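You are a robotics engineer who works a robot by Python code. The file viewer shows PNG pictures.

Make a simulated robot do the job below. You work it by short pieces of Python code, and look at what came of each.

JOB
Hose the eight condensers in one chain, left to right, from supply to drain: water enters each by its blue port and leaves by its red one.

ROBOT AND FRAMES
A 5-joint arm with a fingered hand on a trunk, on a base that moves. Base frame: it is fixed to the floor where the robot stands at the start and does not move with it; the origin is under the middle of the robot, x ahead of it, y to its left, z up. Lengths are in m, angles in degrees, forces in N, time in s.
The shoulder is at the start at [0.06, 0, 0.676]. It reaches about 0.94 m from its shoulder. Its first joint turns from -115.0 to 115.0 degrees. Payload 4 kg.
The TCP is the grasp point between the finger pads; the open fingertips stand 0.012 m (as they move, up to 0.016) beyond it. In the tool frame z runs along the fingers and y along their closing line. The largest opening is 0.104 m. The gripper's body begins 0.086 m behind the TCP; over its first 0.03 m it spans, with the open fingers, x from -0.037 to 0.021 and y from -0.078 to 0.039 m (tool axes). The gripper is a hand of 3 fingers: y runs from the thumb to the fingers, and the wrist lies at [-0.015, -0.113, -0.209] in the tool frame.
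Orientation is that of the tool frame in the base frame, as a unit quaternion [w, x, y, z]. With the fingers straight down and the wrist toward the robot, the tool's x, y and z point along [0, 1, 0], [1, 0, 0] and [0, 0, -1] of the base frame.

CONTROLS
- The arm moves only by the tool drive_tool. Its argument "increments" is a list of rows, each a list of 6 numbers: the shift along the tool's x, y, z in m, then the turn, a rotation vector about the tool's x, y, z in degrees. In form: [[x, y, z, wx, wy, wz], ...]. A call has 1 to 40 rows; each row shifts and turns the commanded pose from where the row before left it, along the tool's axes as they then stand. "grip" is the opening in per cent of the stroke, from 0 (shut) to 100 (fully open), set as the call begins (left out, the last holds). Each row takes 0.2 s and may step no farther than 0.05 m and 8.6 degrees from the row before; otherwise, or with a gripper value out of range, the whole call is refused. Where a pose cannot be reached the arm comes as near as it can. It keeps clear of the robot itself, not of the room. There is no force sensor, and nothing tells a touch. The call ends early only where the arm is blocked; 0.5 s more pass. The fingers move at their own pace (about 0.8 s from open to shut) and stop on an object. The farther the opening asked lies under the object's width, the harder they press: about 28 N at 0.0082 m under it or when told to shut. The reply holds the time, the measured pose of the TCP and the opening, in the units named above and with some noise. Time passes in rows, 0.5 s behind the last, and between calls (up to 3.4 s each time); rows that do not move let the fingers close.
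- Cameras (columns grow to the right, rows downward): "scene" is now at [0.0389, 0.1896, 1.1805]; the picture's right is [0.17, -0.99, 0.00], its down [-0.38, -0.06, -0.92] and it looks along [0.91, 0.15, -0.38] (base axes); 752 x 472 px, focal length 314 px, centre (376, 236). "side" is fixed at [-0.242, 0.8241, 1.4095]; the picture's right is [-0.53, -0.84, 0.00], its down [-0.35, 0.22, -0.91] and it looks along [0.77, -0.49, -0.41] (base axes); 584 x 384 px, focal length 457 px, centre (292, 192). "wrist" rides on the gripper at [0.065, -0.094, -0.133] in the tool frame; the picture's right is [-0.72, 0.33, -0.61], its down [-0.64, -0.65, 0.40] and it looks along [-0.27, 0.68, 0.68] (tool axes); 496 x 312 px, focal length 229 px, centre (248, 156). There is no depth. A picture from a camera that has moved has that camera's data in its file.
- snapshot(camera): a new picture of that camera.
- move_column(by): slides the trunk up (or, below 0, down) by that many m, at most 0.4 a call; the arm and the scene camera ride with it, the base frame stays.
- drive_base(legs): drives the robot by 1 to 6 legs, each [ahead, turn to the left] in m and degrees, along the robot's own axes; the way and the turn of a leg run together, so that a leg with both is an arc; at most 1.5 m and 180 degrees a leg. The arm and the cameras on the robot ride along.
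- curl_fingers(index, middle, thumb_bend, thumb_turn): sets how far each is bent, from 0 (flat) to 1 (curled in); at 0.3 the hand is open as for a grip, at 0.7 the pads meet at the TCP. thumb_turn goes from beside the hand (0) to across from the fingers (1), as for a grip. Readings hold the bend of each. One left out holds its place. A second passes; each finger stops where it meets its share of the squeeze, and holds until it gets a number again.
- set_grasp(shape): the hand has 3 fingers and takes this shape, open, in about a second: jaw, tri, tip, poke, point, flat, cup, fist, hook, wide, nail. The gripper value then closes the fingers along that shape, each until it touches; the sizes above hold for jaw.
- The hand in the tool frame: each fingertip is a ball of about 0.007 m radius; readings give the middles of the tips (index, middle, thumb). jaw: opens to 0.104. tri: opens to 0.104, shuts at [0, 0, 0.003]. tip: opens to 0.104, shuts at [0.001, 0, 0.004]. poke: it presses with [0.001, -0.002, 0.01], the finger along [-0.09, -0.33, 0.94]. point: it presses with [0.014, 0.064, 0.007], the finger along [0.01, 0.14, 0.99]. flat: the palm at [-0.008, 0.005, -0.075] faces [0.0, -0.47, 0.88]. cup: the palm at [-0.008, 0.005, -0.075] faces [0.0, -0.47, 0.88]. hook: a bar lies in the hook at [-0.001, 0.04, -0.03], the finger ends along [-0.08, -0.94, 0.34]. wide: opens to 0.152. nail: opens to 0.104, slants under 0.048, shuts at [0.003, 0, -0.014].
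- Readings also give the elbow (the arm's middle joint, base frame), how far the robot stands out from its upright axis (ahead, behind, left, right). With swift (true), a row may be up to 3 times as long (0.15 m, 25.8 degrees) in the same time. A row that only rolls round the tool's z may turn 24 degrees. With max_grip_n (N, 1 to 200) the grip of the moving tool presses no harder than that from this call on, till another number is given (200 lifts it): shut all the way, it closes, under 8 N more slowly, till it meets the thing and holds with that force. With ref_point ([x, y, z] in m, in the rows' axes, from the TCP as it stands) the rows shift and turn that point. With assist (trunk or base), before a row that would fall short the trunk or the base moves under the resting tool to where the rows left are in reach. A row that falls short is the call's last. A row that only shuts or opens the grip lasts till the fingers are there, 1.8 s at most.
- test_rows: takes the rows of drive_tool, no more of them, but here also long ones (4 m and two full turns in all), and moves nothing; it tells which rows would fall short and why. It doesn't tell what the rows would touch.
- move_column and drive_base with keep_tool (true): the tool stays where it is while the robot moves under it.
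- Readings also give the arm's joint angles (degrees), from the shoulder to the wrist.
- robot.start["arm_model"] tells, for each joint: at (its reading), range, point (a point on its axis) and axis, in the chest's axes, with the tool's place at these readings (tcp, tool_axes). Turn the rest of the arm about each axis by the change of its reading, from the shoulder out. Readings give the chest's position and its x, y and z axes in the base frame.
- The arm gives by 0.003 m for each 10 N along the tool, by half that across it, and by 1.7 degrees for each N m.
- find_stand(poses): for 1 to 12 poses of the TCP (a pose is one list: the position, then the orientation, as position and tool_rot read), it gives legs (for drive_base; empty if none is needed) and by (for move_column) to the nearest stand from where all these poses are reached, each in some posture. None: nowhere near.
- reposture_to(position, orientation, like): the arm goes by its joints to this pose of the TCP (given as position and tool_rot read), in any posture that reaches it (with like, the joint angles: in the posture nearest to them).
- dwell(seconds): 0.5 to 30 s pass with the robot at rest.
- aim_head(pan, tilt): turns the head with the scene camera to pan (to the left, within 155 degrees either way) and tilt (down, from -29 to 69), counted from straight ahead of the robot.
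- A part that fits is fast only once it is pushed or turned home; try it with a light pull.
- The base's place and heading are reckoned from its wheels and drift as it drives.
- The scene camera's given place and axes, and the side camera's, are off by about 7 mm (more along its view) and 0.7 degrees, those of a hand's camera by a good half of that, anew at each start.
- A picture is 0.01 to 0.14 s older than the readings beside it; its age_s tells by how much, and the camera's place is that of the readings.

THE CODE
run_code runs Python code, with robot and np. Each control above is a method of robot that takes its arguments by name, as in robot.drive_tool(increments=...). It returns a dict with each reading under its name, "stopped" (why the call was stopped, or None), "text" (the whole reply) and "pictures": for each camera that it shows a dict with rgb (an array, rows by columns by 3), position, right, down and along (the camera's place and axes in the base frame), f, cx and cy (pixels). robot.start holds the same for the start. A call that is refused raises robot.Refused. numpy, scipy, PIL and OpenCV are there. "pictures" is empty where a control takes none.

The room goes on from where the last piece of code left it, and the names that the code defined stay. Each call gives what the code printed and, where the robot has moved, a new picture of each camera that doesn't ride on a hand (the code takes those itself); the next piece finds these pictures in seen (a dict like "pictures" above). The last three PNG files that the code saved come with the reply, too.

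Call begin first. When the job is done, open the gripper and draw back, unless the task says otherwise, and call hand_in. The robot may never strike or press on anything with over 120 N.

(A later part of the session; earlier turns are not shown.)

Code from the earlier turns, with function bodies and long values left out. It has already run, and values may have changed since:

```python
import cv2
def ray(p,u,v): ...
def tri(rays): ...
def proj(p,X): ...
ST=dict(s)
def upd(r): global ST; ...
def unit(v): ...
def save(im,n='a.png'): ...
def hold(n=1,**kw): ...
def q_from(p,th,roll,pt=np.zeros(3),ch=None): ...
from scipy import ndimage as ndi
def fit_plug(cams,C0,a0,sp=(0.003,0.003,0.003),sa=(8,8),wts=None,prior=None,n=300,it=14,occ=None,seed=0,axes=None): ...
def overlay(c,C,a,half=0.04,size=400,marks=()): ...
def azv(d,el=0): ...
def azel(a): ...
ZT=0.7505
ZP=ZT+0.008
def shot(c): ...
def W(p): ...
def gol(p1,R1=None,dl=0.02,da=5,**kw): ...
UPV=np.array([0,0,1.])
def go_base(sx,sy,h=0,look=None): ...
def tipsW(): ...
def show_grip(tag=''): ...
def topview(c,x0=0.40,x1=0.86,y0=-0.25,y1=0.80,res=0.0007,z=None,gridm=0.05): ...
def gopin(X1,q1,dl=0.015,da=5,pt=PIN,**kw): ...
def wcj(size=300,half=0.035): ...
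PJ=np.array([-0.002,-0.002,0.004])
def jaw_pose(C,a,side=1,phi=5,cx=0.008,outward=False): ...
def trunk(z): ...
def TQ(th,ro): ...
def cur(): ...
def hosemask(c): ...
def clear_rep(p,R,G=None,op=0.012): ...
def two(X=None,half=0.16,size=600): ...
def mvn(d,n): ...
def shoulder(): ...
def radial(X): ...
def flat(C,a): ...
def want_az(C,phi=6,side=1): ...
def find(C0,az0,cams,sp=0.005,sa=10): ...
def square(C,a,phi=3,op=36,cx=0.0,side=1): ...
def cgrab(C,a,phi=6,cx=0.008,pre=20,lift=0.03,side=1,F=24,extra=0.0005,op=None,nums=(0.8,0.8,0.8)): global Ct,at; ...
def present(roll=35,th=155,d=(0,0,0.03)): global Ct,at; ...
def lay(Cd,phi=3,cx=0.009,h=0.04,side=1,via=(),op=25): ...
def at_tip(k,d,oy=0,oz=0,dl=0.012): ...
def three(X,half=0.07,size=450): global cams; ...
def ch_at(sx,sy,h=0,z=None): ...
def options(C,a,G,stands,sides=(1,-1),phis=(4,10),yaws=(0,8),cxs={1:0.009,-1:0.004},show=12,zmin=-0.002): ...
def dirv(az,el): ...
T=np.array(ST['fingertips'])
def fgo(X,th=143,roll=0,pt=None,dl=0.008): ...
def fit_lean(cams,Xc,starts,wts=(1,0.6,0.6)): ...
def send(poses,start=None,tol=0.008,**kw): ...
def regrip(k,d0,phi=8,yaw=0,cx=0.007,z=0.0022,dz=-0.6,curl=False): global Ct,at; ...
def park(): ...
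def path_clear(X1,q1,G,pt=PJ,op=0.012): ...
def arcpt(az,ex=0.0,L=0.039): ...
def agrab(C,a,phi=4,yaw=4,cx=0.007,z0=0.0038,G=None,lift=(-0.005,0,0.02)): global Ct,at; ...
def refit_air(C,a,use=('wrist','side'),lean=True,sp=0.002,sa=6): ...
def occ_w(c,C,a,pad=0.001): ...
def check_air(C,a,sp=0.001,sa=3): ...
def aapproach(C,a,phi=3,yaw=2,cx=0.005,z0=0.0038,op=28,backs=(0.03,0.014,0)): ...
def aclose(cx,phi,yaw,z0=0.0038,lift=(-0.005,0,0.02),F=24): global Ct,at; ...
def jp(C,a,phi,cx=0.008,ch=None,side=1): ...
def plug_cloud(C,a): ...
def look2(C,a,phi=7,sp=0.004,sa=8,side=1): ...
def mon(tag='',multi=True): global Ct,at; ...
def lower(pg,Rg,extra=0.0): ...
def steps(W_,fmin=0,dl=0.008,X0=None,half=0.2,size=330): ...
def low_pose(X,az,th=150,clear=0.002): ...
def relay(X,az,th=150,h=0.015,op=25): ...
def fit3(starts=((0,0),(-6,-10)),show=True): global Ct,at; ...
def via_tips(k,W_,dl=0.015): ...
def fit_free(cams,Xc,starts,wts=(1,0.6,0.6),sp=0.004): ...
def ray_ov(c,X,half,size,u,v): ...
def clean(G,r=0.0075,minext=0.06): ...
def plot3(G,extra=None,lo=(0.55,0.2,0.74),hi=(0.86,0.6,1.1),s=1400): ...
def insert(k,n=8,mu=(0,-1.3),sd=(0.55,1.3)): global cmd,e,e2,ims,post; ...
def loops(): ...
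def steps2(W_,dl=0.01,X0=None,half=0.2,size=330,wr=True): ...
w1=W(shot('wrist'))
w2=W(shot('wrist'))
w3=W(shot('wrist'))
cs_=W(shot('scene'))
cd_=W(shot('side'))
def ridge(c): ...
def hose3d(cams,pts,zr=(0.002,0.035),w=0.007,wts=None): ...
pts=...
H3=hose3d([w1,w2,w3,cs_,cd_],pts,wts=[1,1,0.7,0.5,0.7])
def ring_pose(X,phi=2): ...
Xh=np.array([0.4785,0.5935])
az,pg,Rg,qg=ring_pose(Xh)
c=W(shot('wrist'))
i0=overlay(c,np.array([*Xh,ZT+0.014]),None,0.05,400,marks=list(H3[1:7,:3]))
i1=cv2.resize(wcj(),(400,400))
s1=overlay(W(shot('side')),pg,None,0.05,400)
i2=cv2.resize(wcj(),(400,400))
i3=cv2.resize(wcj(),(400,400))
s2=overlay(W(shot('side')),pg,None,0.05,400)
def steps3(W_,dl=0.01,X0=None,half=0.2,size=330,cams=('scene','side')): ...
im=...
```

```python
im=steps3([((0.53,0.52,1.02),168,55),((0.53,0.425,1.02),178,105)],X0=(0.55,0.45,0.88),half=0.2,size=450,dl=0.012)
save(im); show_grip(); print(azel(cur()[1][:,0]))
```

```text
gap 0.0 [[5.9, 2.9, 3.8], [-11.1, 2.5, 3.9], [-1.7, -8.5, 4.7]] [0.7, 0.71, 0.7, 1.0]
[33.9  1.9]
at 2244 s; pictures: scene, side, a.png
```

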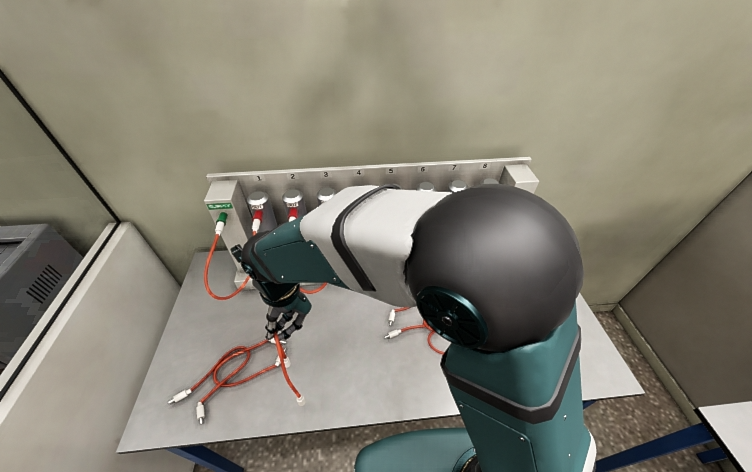

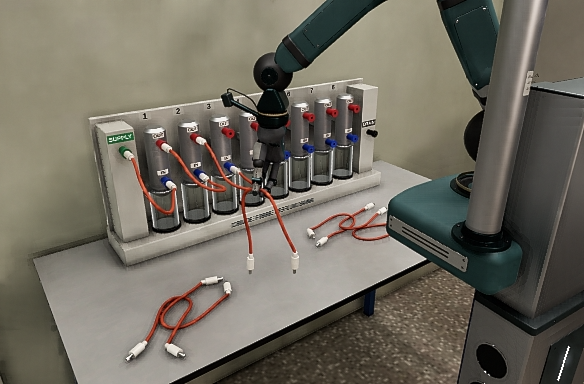

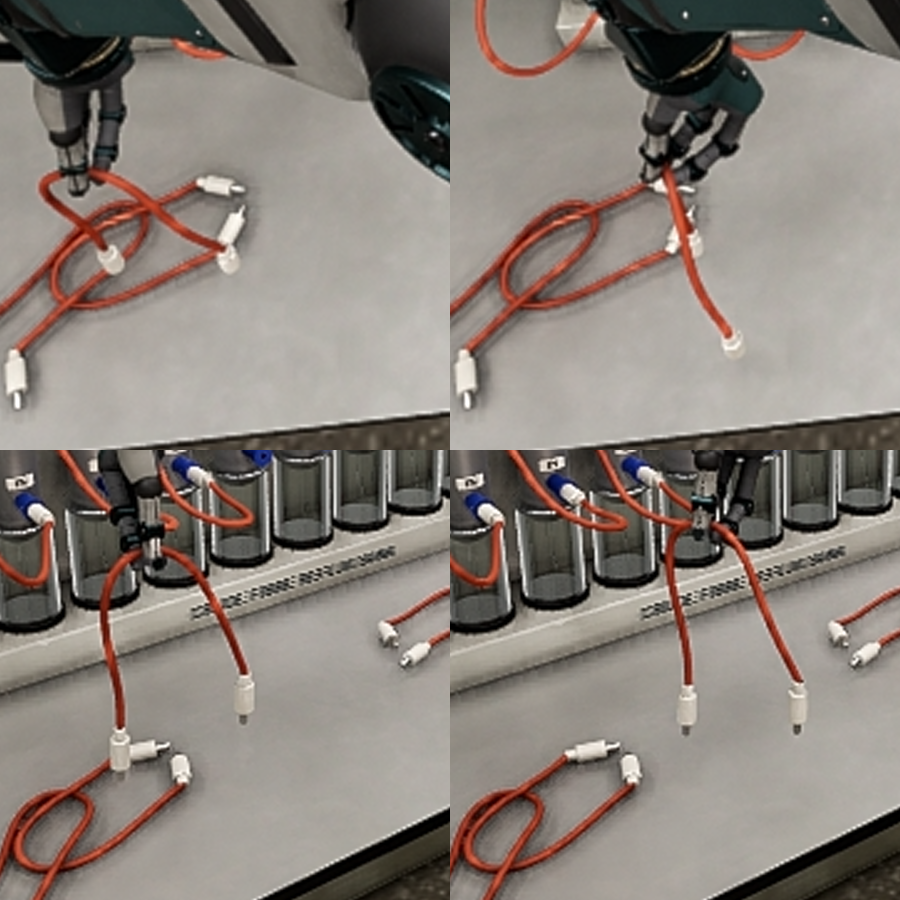

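```python
cs_=W(shot('scene')); cd_=W(shot('side'))
Pa=tri([ray(cs_,285.5,362),ray(cd_,250.5,262.5)]); Pb=tri([ray(cs_,300.5,400),ray(cd_,295.5,262)]); print(Pa,Pb,cur()[0])
def lay_ring(M,az,off,L,th=178,zend=0.032,n=7):
    """M: where the tips come down (middle); az: direction the plugs shall point; off: hang offset of the tips' middle from the hand; L: hang length"""
    W_=[]
    for t in np.linspace(0,1,n):
        an=t*np.arccos(zend/L); X=np.array([M[0],M[1],ZT])-np.array([off[0],off[1],0])*(1-t)-azv(az)*L*np.sin(an)*0.97+UPV*L*np.cos(an)
        W_.append((X,th,90+radial(X)-(az-90)))
    return W_
mid=(Pa[0]+Pb[0])/2; off=mid-cur()[0]; L=cur()[0][2]-(mid[2]-0.028); print(off,L)
W_=lay_ring((0.545,0.42),106,off,L); print([(w[0].round(3).tolist(),round(w[2]),q_from(w[0],w[1],w[2],PJ)[0].round(0).tolist()) for w in W_])
```

```text
(array([0.5477, 0.4401, 0.8452]), [0.0004, 0.0004]) (array([0.448 , 0.3844, 0.8819]), [0.0008, 0.0008]) [0.5336 0.4229 1.0231]
[-0.0357 -0.0107 -0.1595] 0.1875134814527879
[([0.581, 0.431, 0.938], 123, [-47.0, 30.0, 111.0, 37.0, 123.0]), ([0.586, 0.388, 0.933], 119, [-42.0, 27.0, 117.0, 34.0, 119.0]), ([0.591, 0.348, 0.918], 115, [-38.0, 27.0, 121.0, 30.0, 115.0]), ([0.595, 0.313, 0.894], 111, [-33.0, 29.0, 125.0, 25.0, 111.0]), ([0.597, 0.283, 0.862], 107, [-29.0, 32.0, 127.0, 19.0, 107.0]), ([0.597, 0.261, 0.824], 105, [-26.0, 38.0, 127.0, 13.0, 105.0]), ([0.594, 0.248, 0.782], 103, [-25.0, 45.0, 126.0, 7.0, 103.0])]
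at 2245 s; pictures: none, as the robot has not moved
```

```python
W_=lay_ring((0.575,0.405),105,(0,0),0.2)
W_=[(W_[0][0]+[0,0,0.03],178,W_[0][2])]+W_
for X,th,ro in W_[:4]: gopin(X,TQ(th,ro),pt=PJ,dl=0.012,da=6)
i0=two(np.array([0.56,0.35,0.82]),0.17,400)
for X,th,ro in W_[4:]: gopin(X,TQ(th,ro),pt=PJ,dl=0.012,da=6)
i1=two(np.array([0.56,0.35,0.80]),0.17,400); print(clear_rep(*cur(),op=0))
gol(cur()[0]+[0,0,0.012]); hold(3,grip=35); i2=two(np.array([0.56,0.35,0.80]),0.17,400)
save(np.vstack([i0,i1,i2]))
```

```text
table 17 rack 145
at 2263 s; pictures: scene, side, a.png
```

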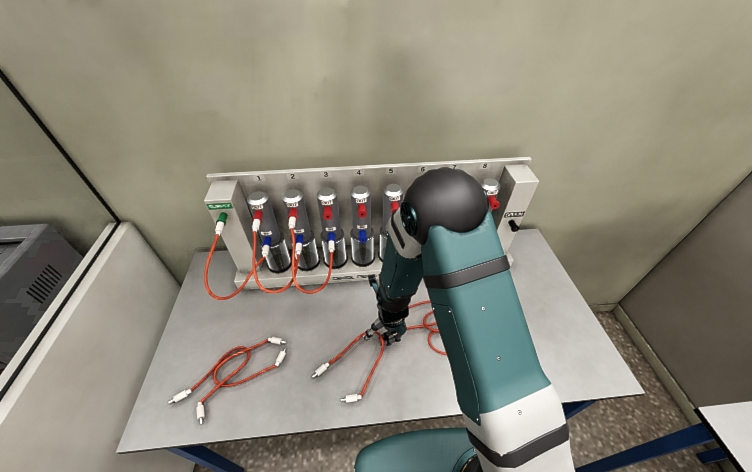

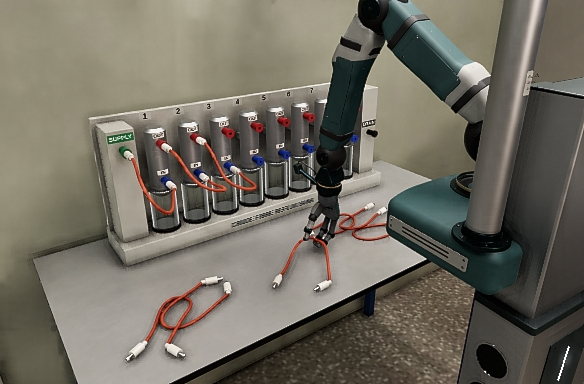

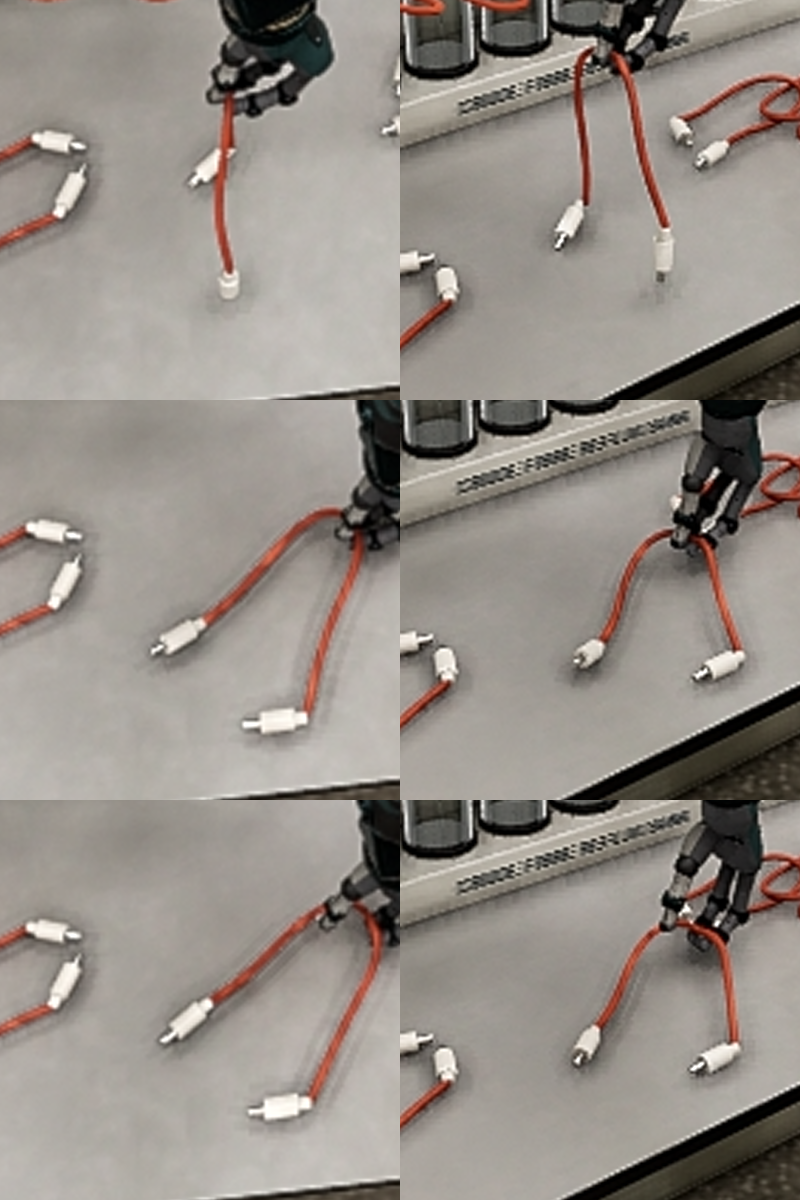

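```python
gol(cur()[0]+[0,-0.004,0.004],grip=65); hold(2); gol(cur()[0]+[0,-0.015,0.005],dl=0.006); i0=two(np.array([0.56,0.35,0.80]),0.17,400)
gopin(cur()[0]+[0,-0.01,0.08],TQ(170,70),pt=PJ,dl=0.015,da=7); hold(1,grip=24)
gopin(np.array([0.60,0.20,0.92]),TQ(155,0),pt=PJ,dl=0.02,da=8); hold(1)
cs_=W(shot('scene')); cd_=W(shot('side'))
save(np.hstack([np.vstack([i0,i0*0])[:600],topview(cs_,0.42,0.72,0.15,0.55,res=0.0005)[:600]]))
```

```text
at 2272 s; pictures: scene, side, a.png
```

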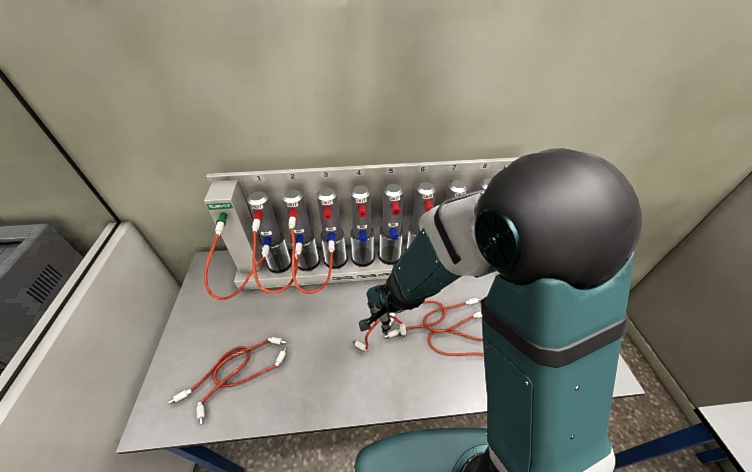

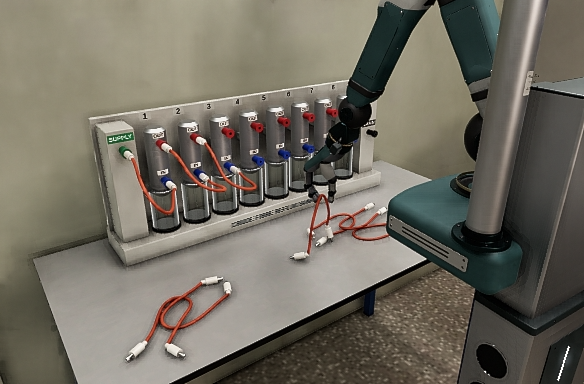

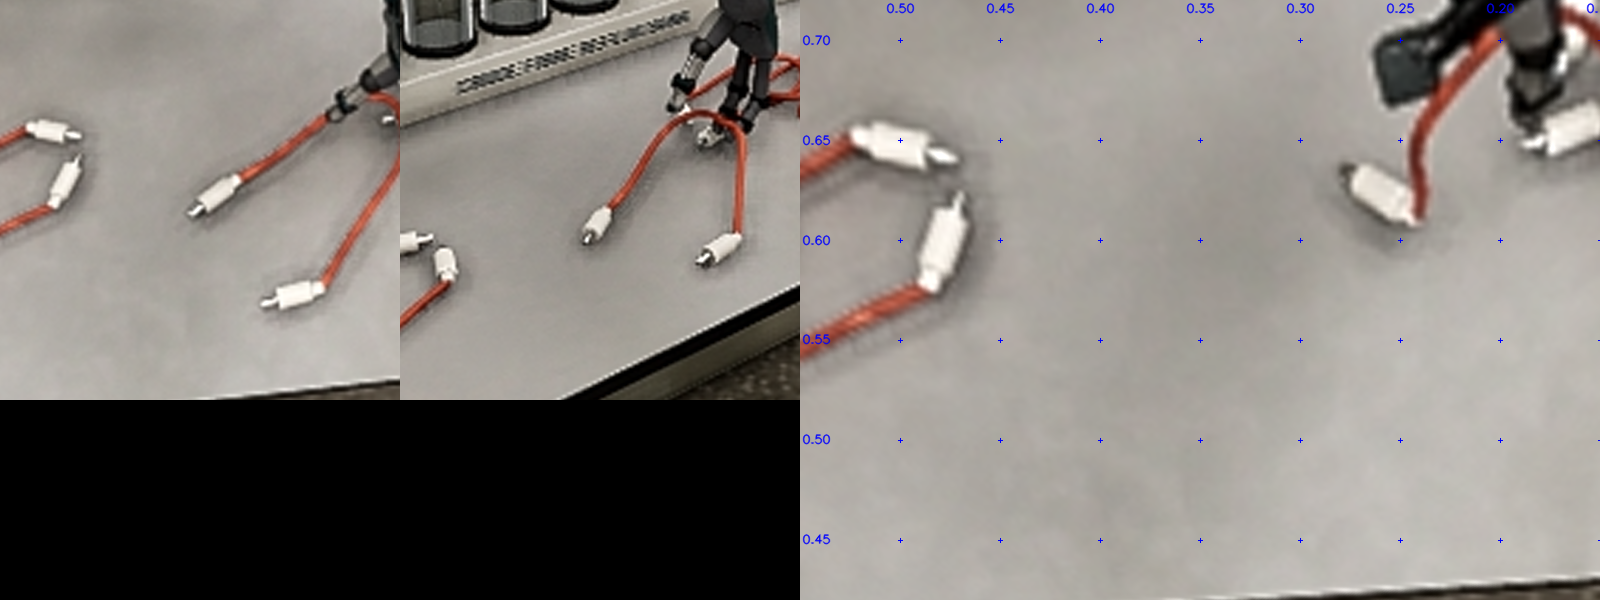

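```python
X=cur()[0]; save(np.hstack([overlay(W(shot('side')),X+[0,0,-0.05],None,0.13,600),cv2.resize(shot('wrist')['rgb'],(954,600))]))
```

```text
at 2273 s; pictures: a.png
```

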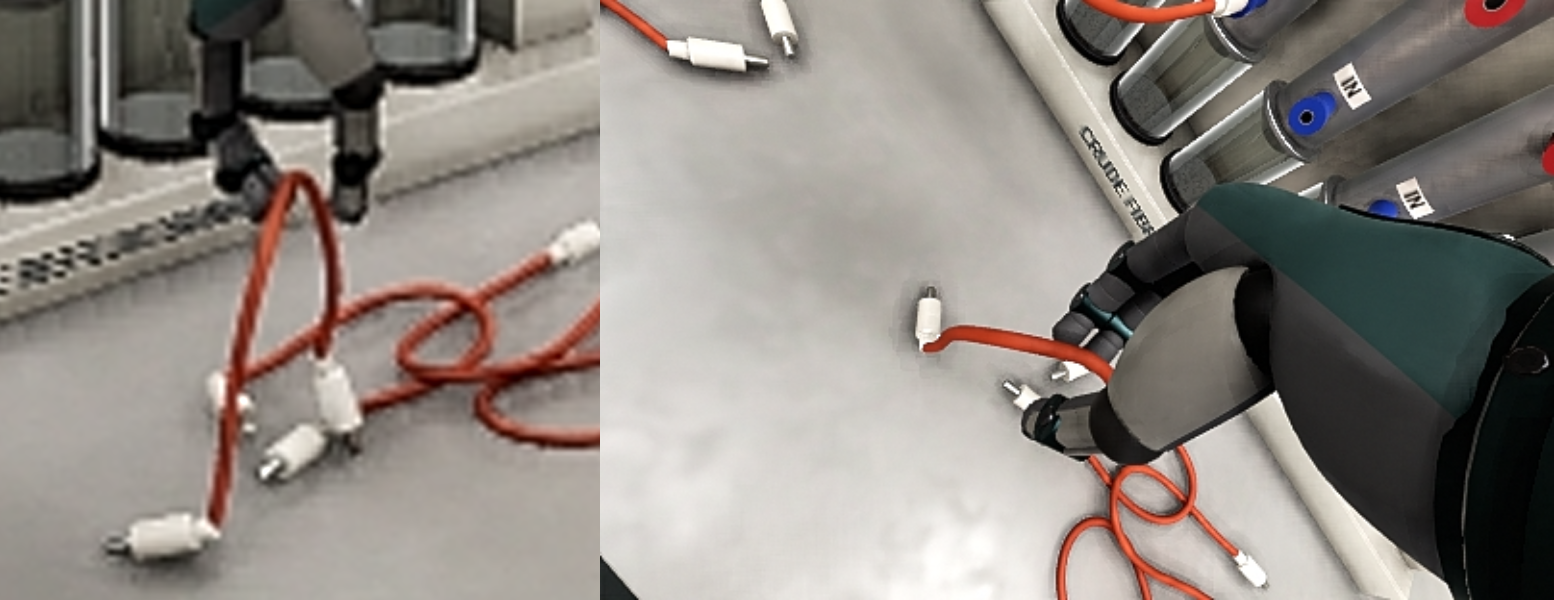

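```python
hold(2,grip=0,max_grip_n=15); hold(1)
gopin(np.array([0.56,0.25,1.0]),TQ(165,30),pt=PJ,dl=0.012,da=6)
W_=lay_ring((0.585,0.41),90,(0,0),0.2,zend=0.045)
gopin(W_[0][0]+[-0.02,0,0.045],TQ(178,W_[0][2]),pt=PJ,dl=0.012,da=6); i0=two(np.array([0.56,0.35,0.86]),0.17,400)
for X,th,ro in W_: gopin(X,TQ(th,ro),pt=PJ,dl=0.012,da=6)
i1=two(np.array([0.56,0.35,0.80]),0.17,400)
gol(cur()[0]+[0,0,0.025]); upd(robot.curl_fingers(index=0.15,middle=0.15,thumb_bend=0.4)); show_grip(); print(((tipsW()[:,2]-ZT)*1000).round(0))
i2=two(np.array([0.56,0.35,0.80]),0.17,400)
save(np.hstack([np.vstack([i0,i1]),np.vstack([i2,i2*0])]))
```

```text
gap 0.0629 [[6.1, 33.1, 7.7], [-10.1, 36.0, 11.7], [-5.9, -44.1, 3.1]] [0.45, 0.44, 0.37, 1.0]
[45. 39. 96.]
at 2298 s; pictures: scene, side, a.png
```

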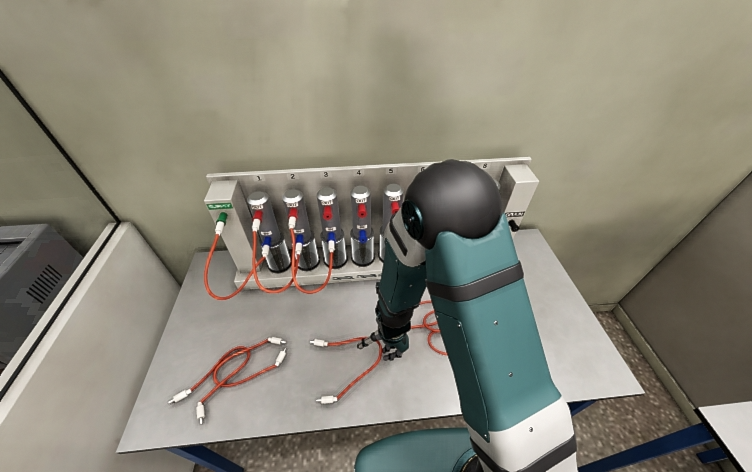

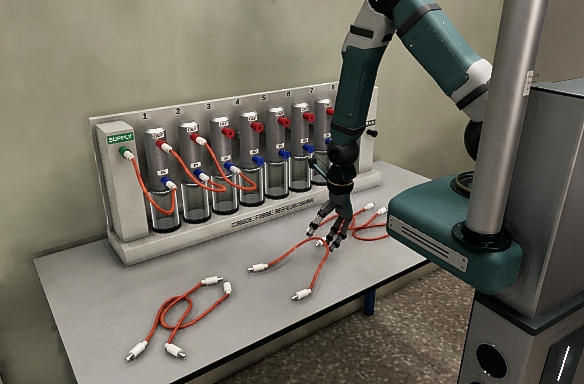

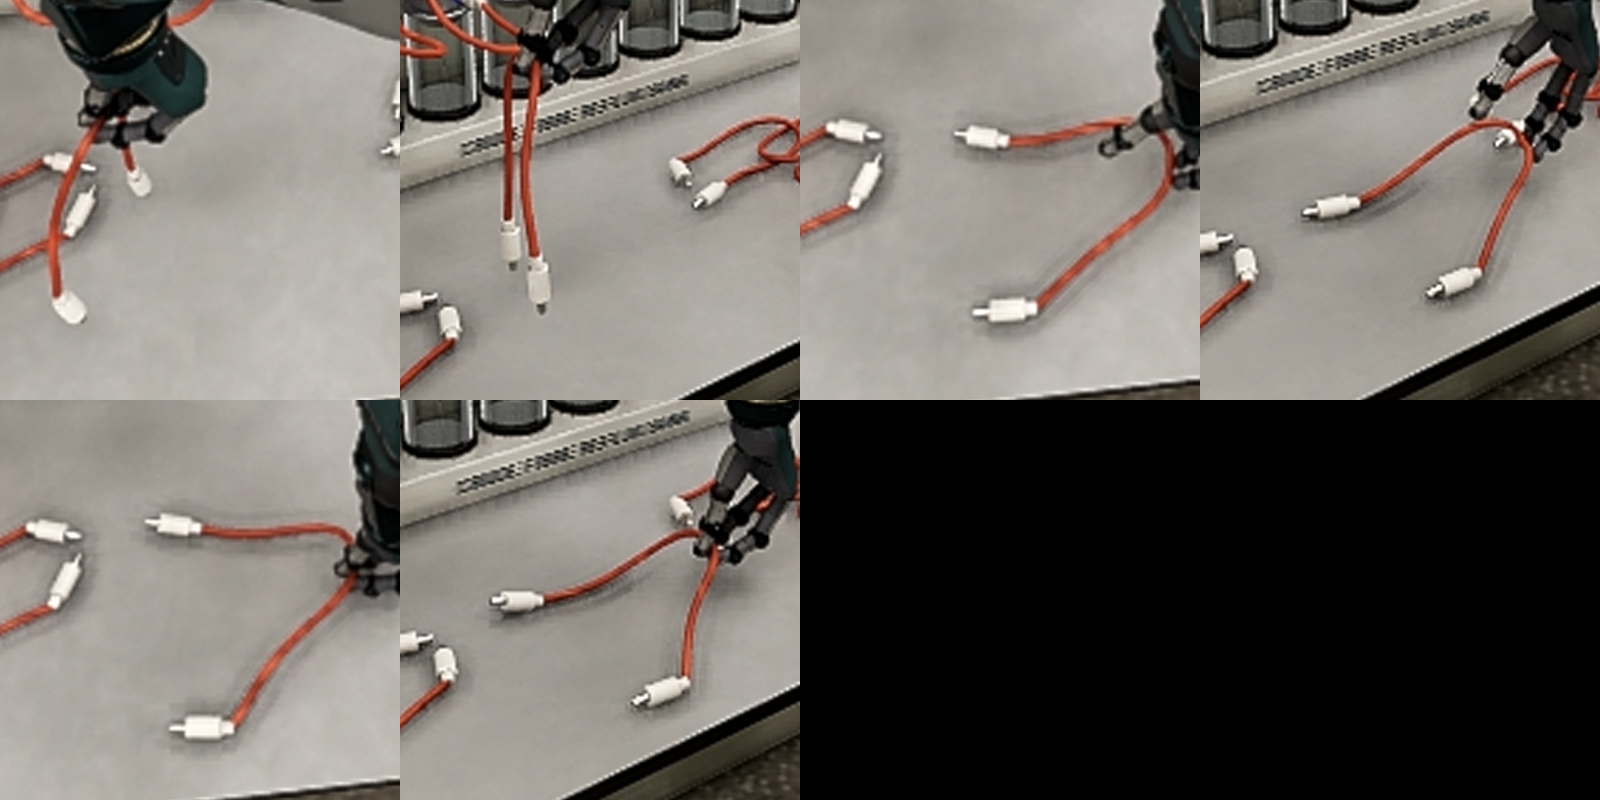

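```python
upd(robot.curl_fingers(index=0.15,middle=0.15,thumb_bend=0.4)); hold(2); show_grip(); print(((tipsW()[:,2]-ZT)*1000).round(0))
save(two(np.array([0.58,0.28,0.79]),0.12,500))
```

```text
gap 0.0691 [[4.7, 36.9, 8.8], [-11.0, 84.2, -2.6], [-6.8, -45.6, 2.4]] [0.43, 0.15, 0.45, 1.0]
[42. 21. 97.]
at 2301 s; pictures: scene, side, a.png
```

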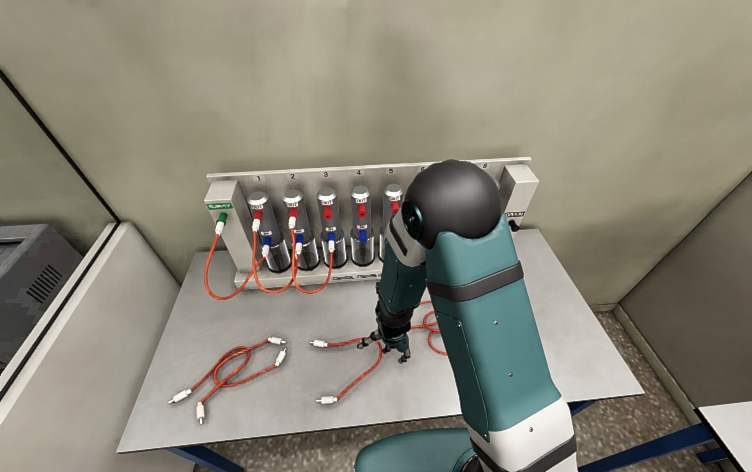

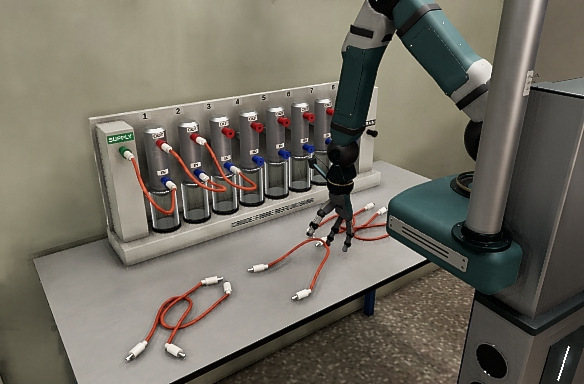

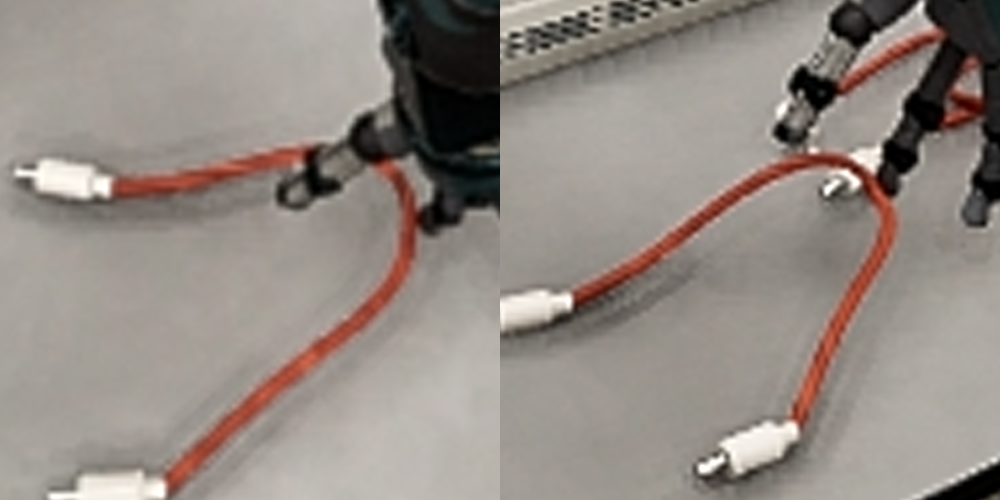

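```python
hold(3,grip=100); gol(cur()[0]+[0,-0.015,0.0],dl=0.008); gol(cur()[0]+[0,-0.005,0.04],dl=0.012); i0=two(np.array([0.58,0.28,0.79]),0.12,400)
save(i0); show_grip()
```

```text
gap 0.096 [[6.4, 57.1, 2.6], [-11.2, 58.9, 4.0], [0.1, -58.8, 1.4]] [0.31, 0.3, 0.35, 0.97]
at 2309 s; pictures: scene, side, a.png
```

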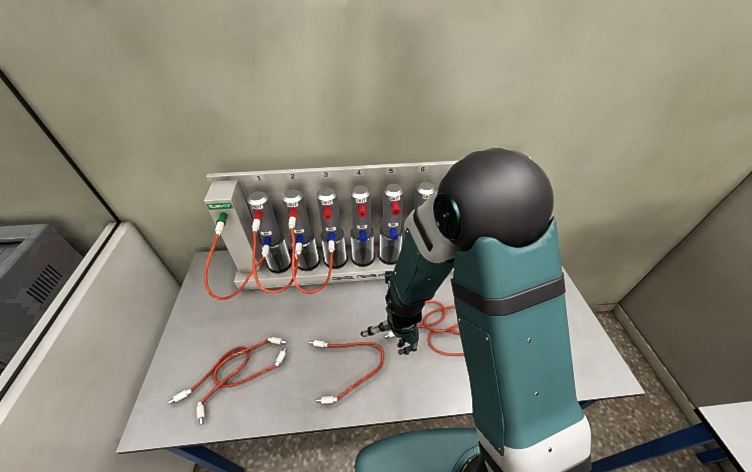

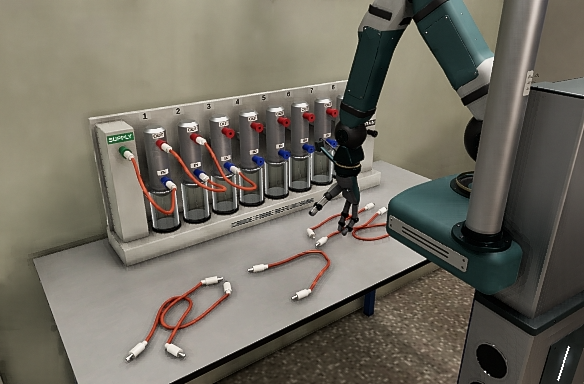

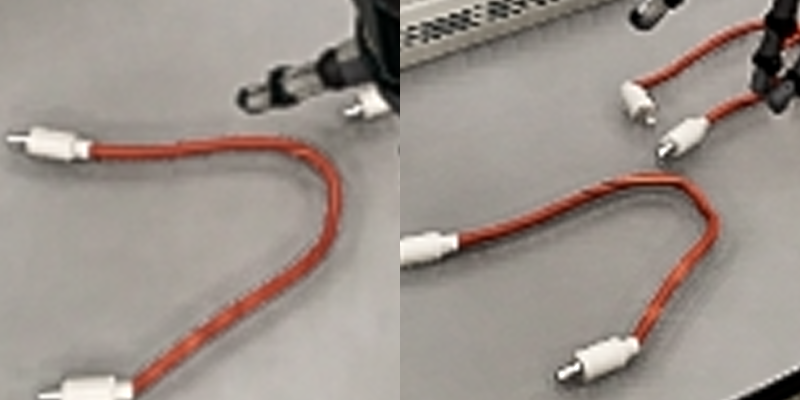

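```python
gopin(cur()[0]+[-0.02,0,0.12],TQ(170,50),pt=PJ,dl=0.025,da=8); hold(1,grip=24)
cs_=W(shot('scene')); cd_=W(shot('side')); C,a=find([0.635,0.37],87,[cs_,cd_],sp=0.008); C,a=flat(C,a)
park(); go_base(0.25,0.20,0); trunk(1.12)
gopin(np.array([0.58,0.33,0.90]),TQ(150,5),pt=PJ,dl=0.03,da=8)
C,a,im,s,cw=look2(C,a,phi=8); save(np.hstack([im,two(C,0.15,400)]))
```

```text
plug [0.6332 0.3766 0.7596] [79.2  1.1] [61.9, 65.5]
locate n [11] shift mm/deg [-3.19 -0.78  0.12] med px 0.09
locate n [11] shift mm/deg [ 0.01  0.01 -0.  ] med px 0.09
shoulder [0.2471 0.2052 1.149 ] [0.1872 0.2027 2.4049]
Traceback (most recent call last):
  File "code283", line 4, in <module>
    gopin(np.array([0.58,0.33,0.90]),TQ(150,5),pt=PJ,dl=0.03,da=8)
    ~~~~~^^^^^^^^^^^^^^^^^^^^^^^^^^^^^^^^^^^^^^^^^^^^^^^^^^^^^^^^^
  File "code44", line 28, in gopin
    if m<0.5: raise RuntimeError('path margin %.1f'%m)
              ^^^^^^^^^^^^^^^^^^^^^^^^^^^^^^^^^^^^^^^^
RuntimeError: path margin 0.0
at 2332 s; pictures: scene, side
```

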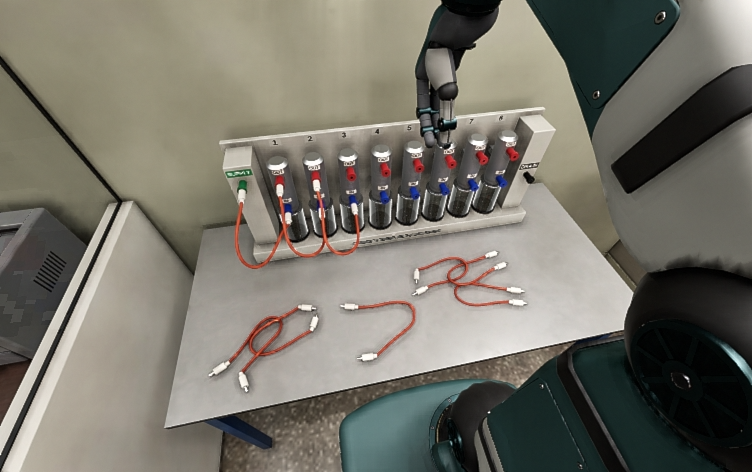

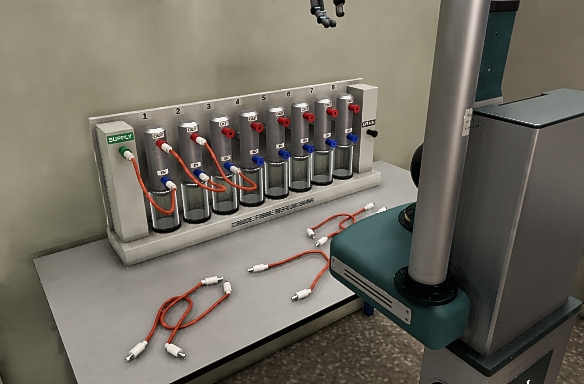

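```python
gopin(np.array([0.58,0.28,1.0]),TQ(172,5),pt=PJ,dl=0.03,da=8); gopin(np.array([0.60,0.34,0.87]),TQ(158,5),pt=PJ,dl=0.03,da=8)
C,a,im,s,cw=look2(C,a,phi=8)
pg,Rg,ims=cgrab(C,a,phi=8,cx=0.005,pre=24,op=26,lift=0.012)
save(np.hstack([im,cv2.resize(ims[1],(400,400)),two(C,0.15,400)]))
```

```text
look [0.6337 0.3753 0.7585] az 77.4 [68.8] yaw off 22.4
yaw off 22.7 [-18.  48. 135. -43.  13.] table -1 rack 157
down [0.4 0.  0.7] tips [10.6  8.1  9.3]
curl gap 0.009 [[5.5, 3.1, -0.5], [-10.4, -10.8, -16.3], [-0.8, -18.3, 5.1]] [0.73, 0.81, 0.7, 1.0]
up gap 0.009 [[4.8, 4.2, -0.9], [-10.6, -10.3, -16.3], [-0.8, -18.3, 5.1]] [0.73, 0.8, 0.7, 1.0]
grab C [ 7.4 -7.9  5.5] yaw,phi [-2.6 10. ] tip [35.  -9.2 10.4] 38.3 gap 0.009 [0.73, 0.8, 0.7, 1.0]
at 2345 s; pictures: scene, side, a.png
```

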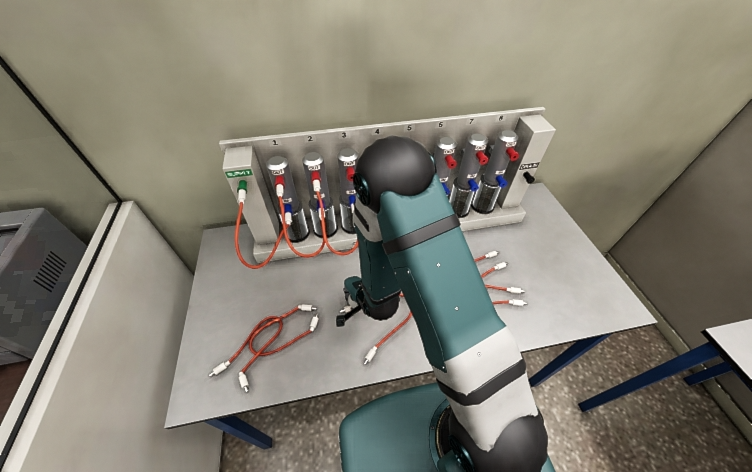

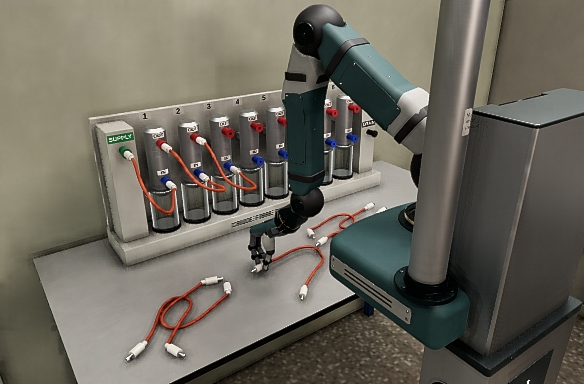

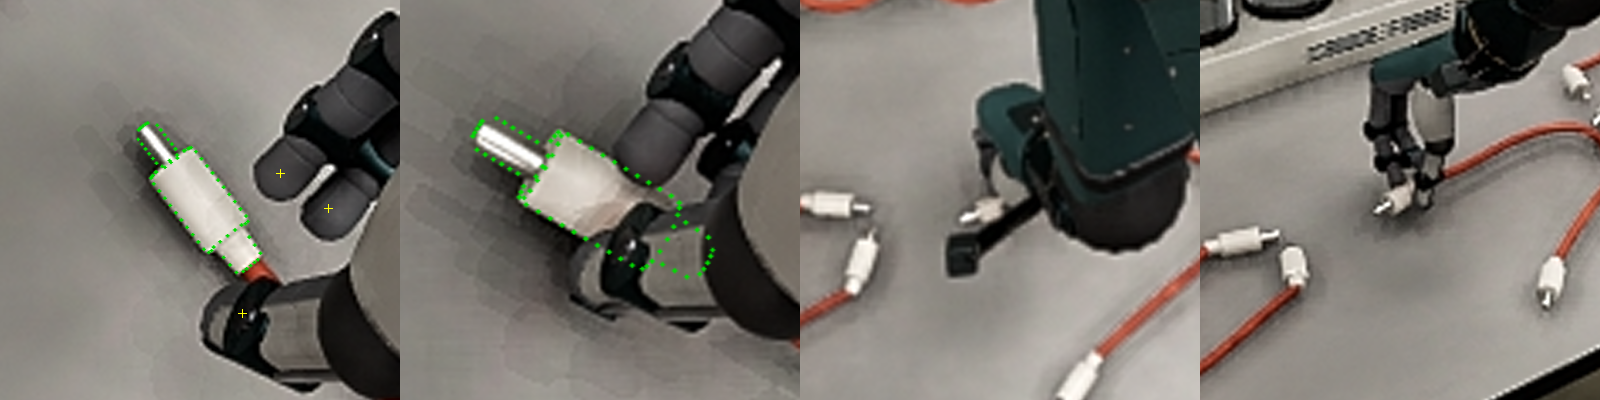

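```python
C,a=relay((0.63,0.375),93,th=148,h=0.006,op=27)
hold(1,grip=24); C,a,im,s,cw=look2(C,a,phi=8); save(np.hstack([im,two(C,0.15,400)]))
```

```text
relay [-16.  45. 132. -29.  23.] plug el 2 height 6
over gap 0.009 [[4.8, 4.2, -0.9], [-10.6, -10.3, -16.3], [-0.8, -18.3, 5.1]] [0.73, 0.8, 0.7, 1.0]
look [0.6326 0.3769 0.7585] az 91.9 [67.7] yaw off 8.0
at 2352 s; pictures: scene, side, a.png
```

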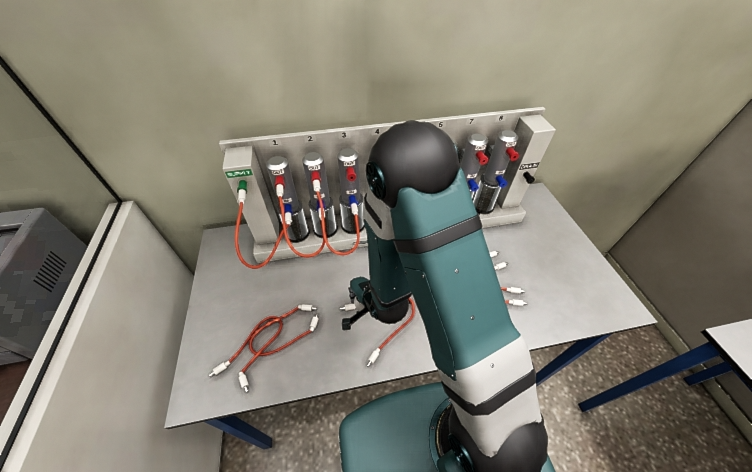

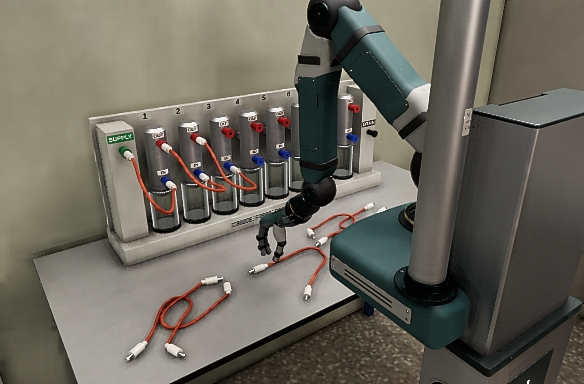

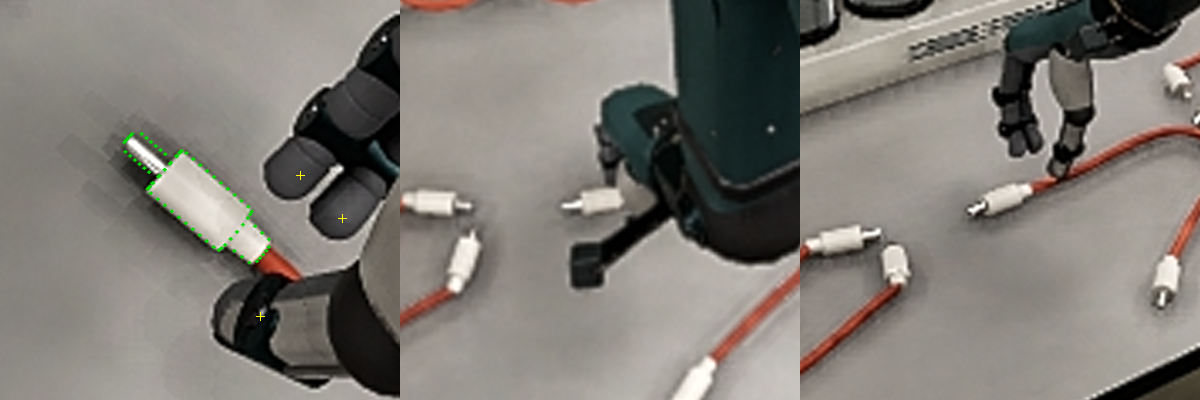

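```python
k='B4'
pg,Rg,ims=cgrab(C,a,phi=8,cx=0.007,pre=22,op=24,lift=0.012)
T=np.array(ST['fingertips']); assert T[1,2]>-0.006 and ST['finger_gap']>0.008
print(path_clear((0.60,0.31,0.90),TQ(158,20),loops(),op=0))
gopin(np.array([0.60,0.31,0.90]),TQ(158,20),pt=PJ,dl=0.015,da=5)
gopin(np.array([0.63,0.26,1.05]),TQ(166,50),pt=PJ,dl=0.015,da=6)
im=fit3(); save(np.vstack([im,two(np.array([0.62,0.26,0.92]),0.2,450)]))
```

```text
yaw off 8.2 [-18.  48. 135. -43.  13.] table -1 rack 157
down [ 0.6 -0.4  0.2] tips [10.1  8.2  9.1]
curl gap 0.0093 [[9.2, 3.6, -0.8], [-11.3, 6.2, 0.0], [-0.1, -17.3, 3.9]] [0.72, 0.72, 0.7, 1.0]
up gap 0.0 [[4.6, -3.0, -4.4], [-11.1, -2.0, -3.7], [0.7, -12.2, 3.6]] [0.75, 0.74, 0.68, 1.0]
grab C [ 9.9 -6.4  4.7] yaw,phi [3.7 9.7] tip [37.4 -4.6  9.4] 13.2 gap 0.0 [0.75, 0.74, 0.68, 1.0]
Traceback (most recent call last):
  File "code286", line 3, in <module>
    T=np.array(ST['fingertips']); assert T[1,2]>-0.006 and ST['finger_gap']>0.008
                                         ^^^^^^^^^^^^^^^^^^^^^^^^^^^^^^^^^^^^^^^^
AssertionError
at 2359 s; pictures: scene, side
```

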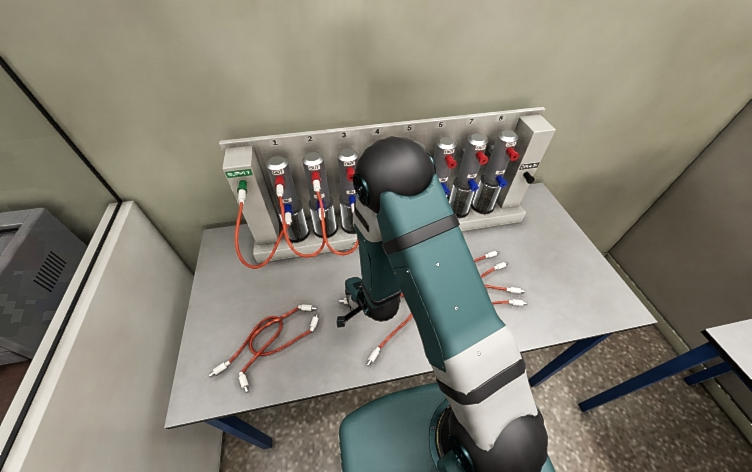

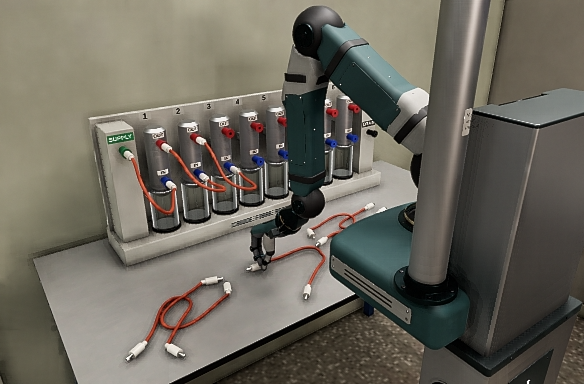

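```python
hold(2,grip=26); gol(cur()[0]+[0,0,0.02]); hold(1,grip=24)
C,a,im,s,cw=look2(C,a,phi=7)
pg,Rg,ims=cgrab(C,a,phi=7,cx=0.008,pre=21,op=24,lift=0.012,nums=(0.70,0.715,0.8))
save(np.hstack([im,cv2.resize(ims[1],(400,400)),two(C,0.1,400)]))
```

```text
look [0.6471 0.3729 0.7585] az 76.8 [13.6] yaw off 23.4
yaw off 23.4 [-17.  48. 134. -41.  11.] table -1 rack 145
down [ 1.4  1.  -1.4] tips [9.9 8.2 9.9]
curl gap 0.0 [[5.8, 8.9, 4.5], [-10.9, 7.9, 3.5], [1.7, -1.7, 1.3]] [0.68, 0.7, 0.73, 1.0]
grab C [12.3  3.2  5.8] yaw,phi [1.4 6.1] tip [40.2  3.9  8.8] 4.8 gap 0.0 [0.68, 0.7, 0.73, 1.0]
at 2372 s; pictures: scene, side, a.png
```

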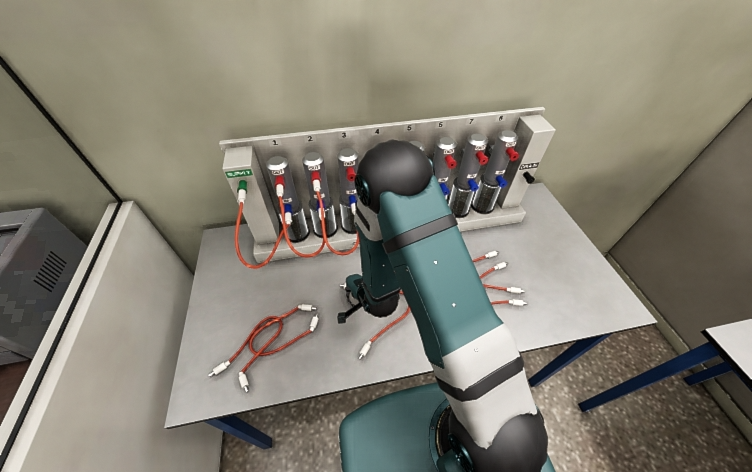

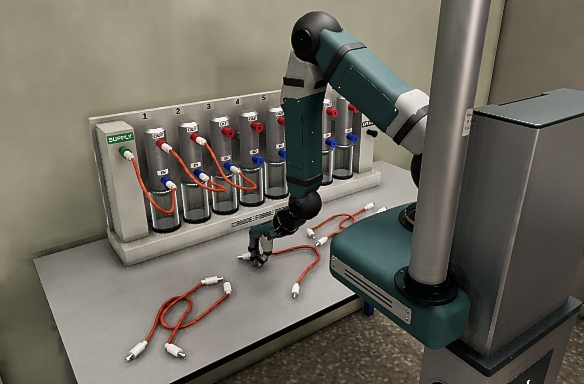

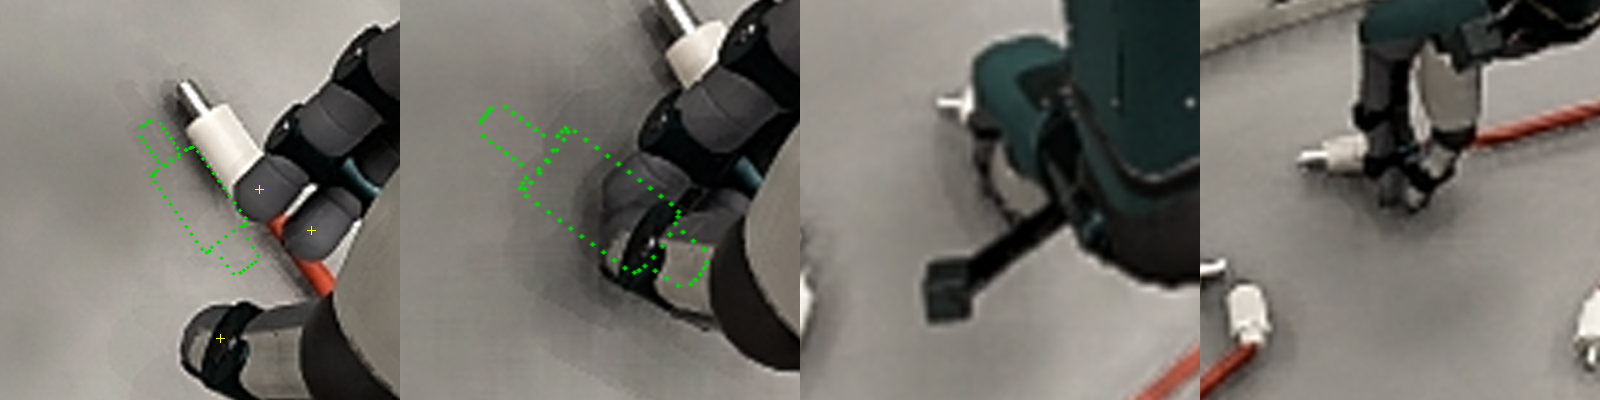

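```python
gol(cur()[0]+[0,0,0.035],dl=0.01); hold(2,grip=24)
def findw(C,az,rng_=0.03,cams=None,n=10):
    """wide search for a lying plug"""
    cams=cams or [W(shot('wrist'))]; best=None; rg=np.random.default_rng(1); wts=[1 if c.get('cam','wrist')=='wrist' else 0.5 for c in cams]
    for i in range(n):
        C0=np.array([C[0],C[1],ZP])+(np.r_[rg.uniform(-rng_,rng_,2),0] if i else 0); a0=azv(az+(rg.uniform(-25,25) if i else 0))
        r=fit_plug(cams,C0,a0,sp=(0.007,0.007,0.0001),sa=(14,0.5),seed=i,it=12,wts=wts)
        if best is None or np.dot(r[2],wts)>np.dot(best[2],wts): best=r
        if best[2][0]>55: break
    C,a=flat(*best[:2]); print('found',C.round(4),'az %.1f'%azel(a)[0],best[2]); return C,a,best[2][0]
_look2=look2
def look2(C,a,phi=7,side=1,**kw):
    r=_look2(C,a,phi,side=side,**kw)
    if r[3]<48:
        C,a,s=findw(C,azel(a)[0],cams=[r[4]])
        r=_look2(C,a,phi,side=side,**kw)
        if r[3]<45: save(r[2]); raise RuntimeError('poor fit')
    return r
C,a,im,s,cw=look2(np.array([0.672,0.38,ZP]),azv(85),phi=7); save(np.hstack([im,two(C,0.15,400)]))
```

```text
look [0.692  0.3753 0.7585] az 89.4 [25.6] yaw off 9.1
found [0.6995 0.373  0.7585] az 66.9 [57.9]
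look [0.6993 0.3741 0.7585] az 65.8 [66.7] yaw off 32.5
at 2377 s; pictures: scene, side, a.png
```

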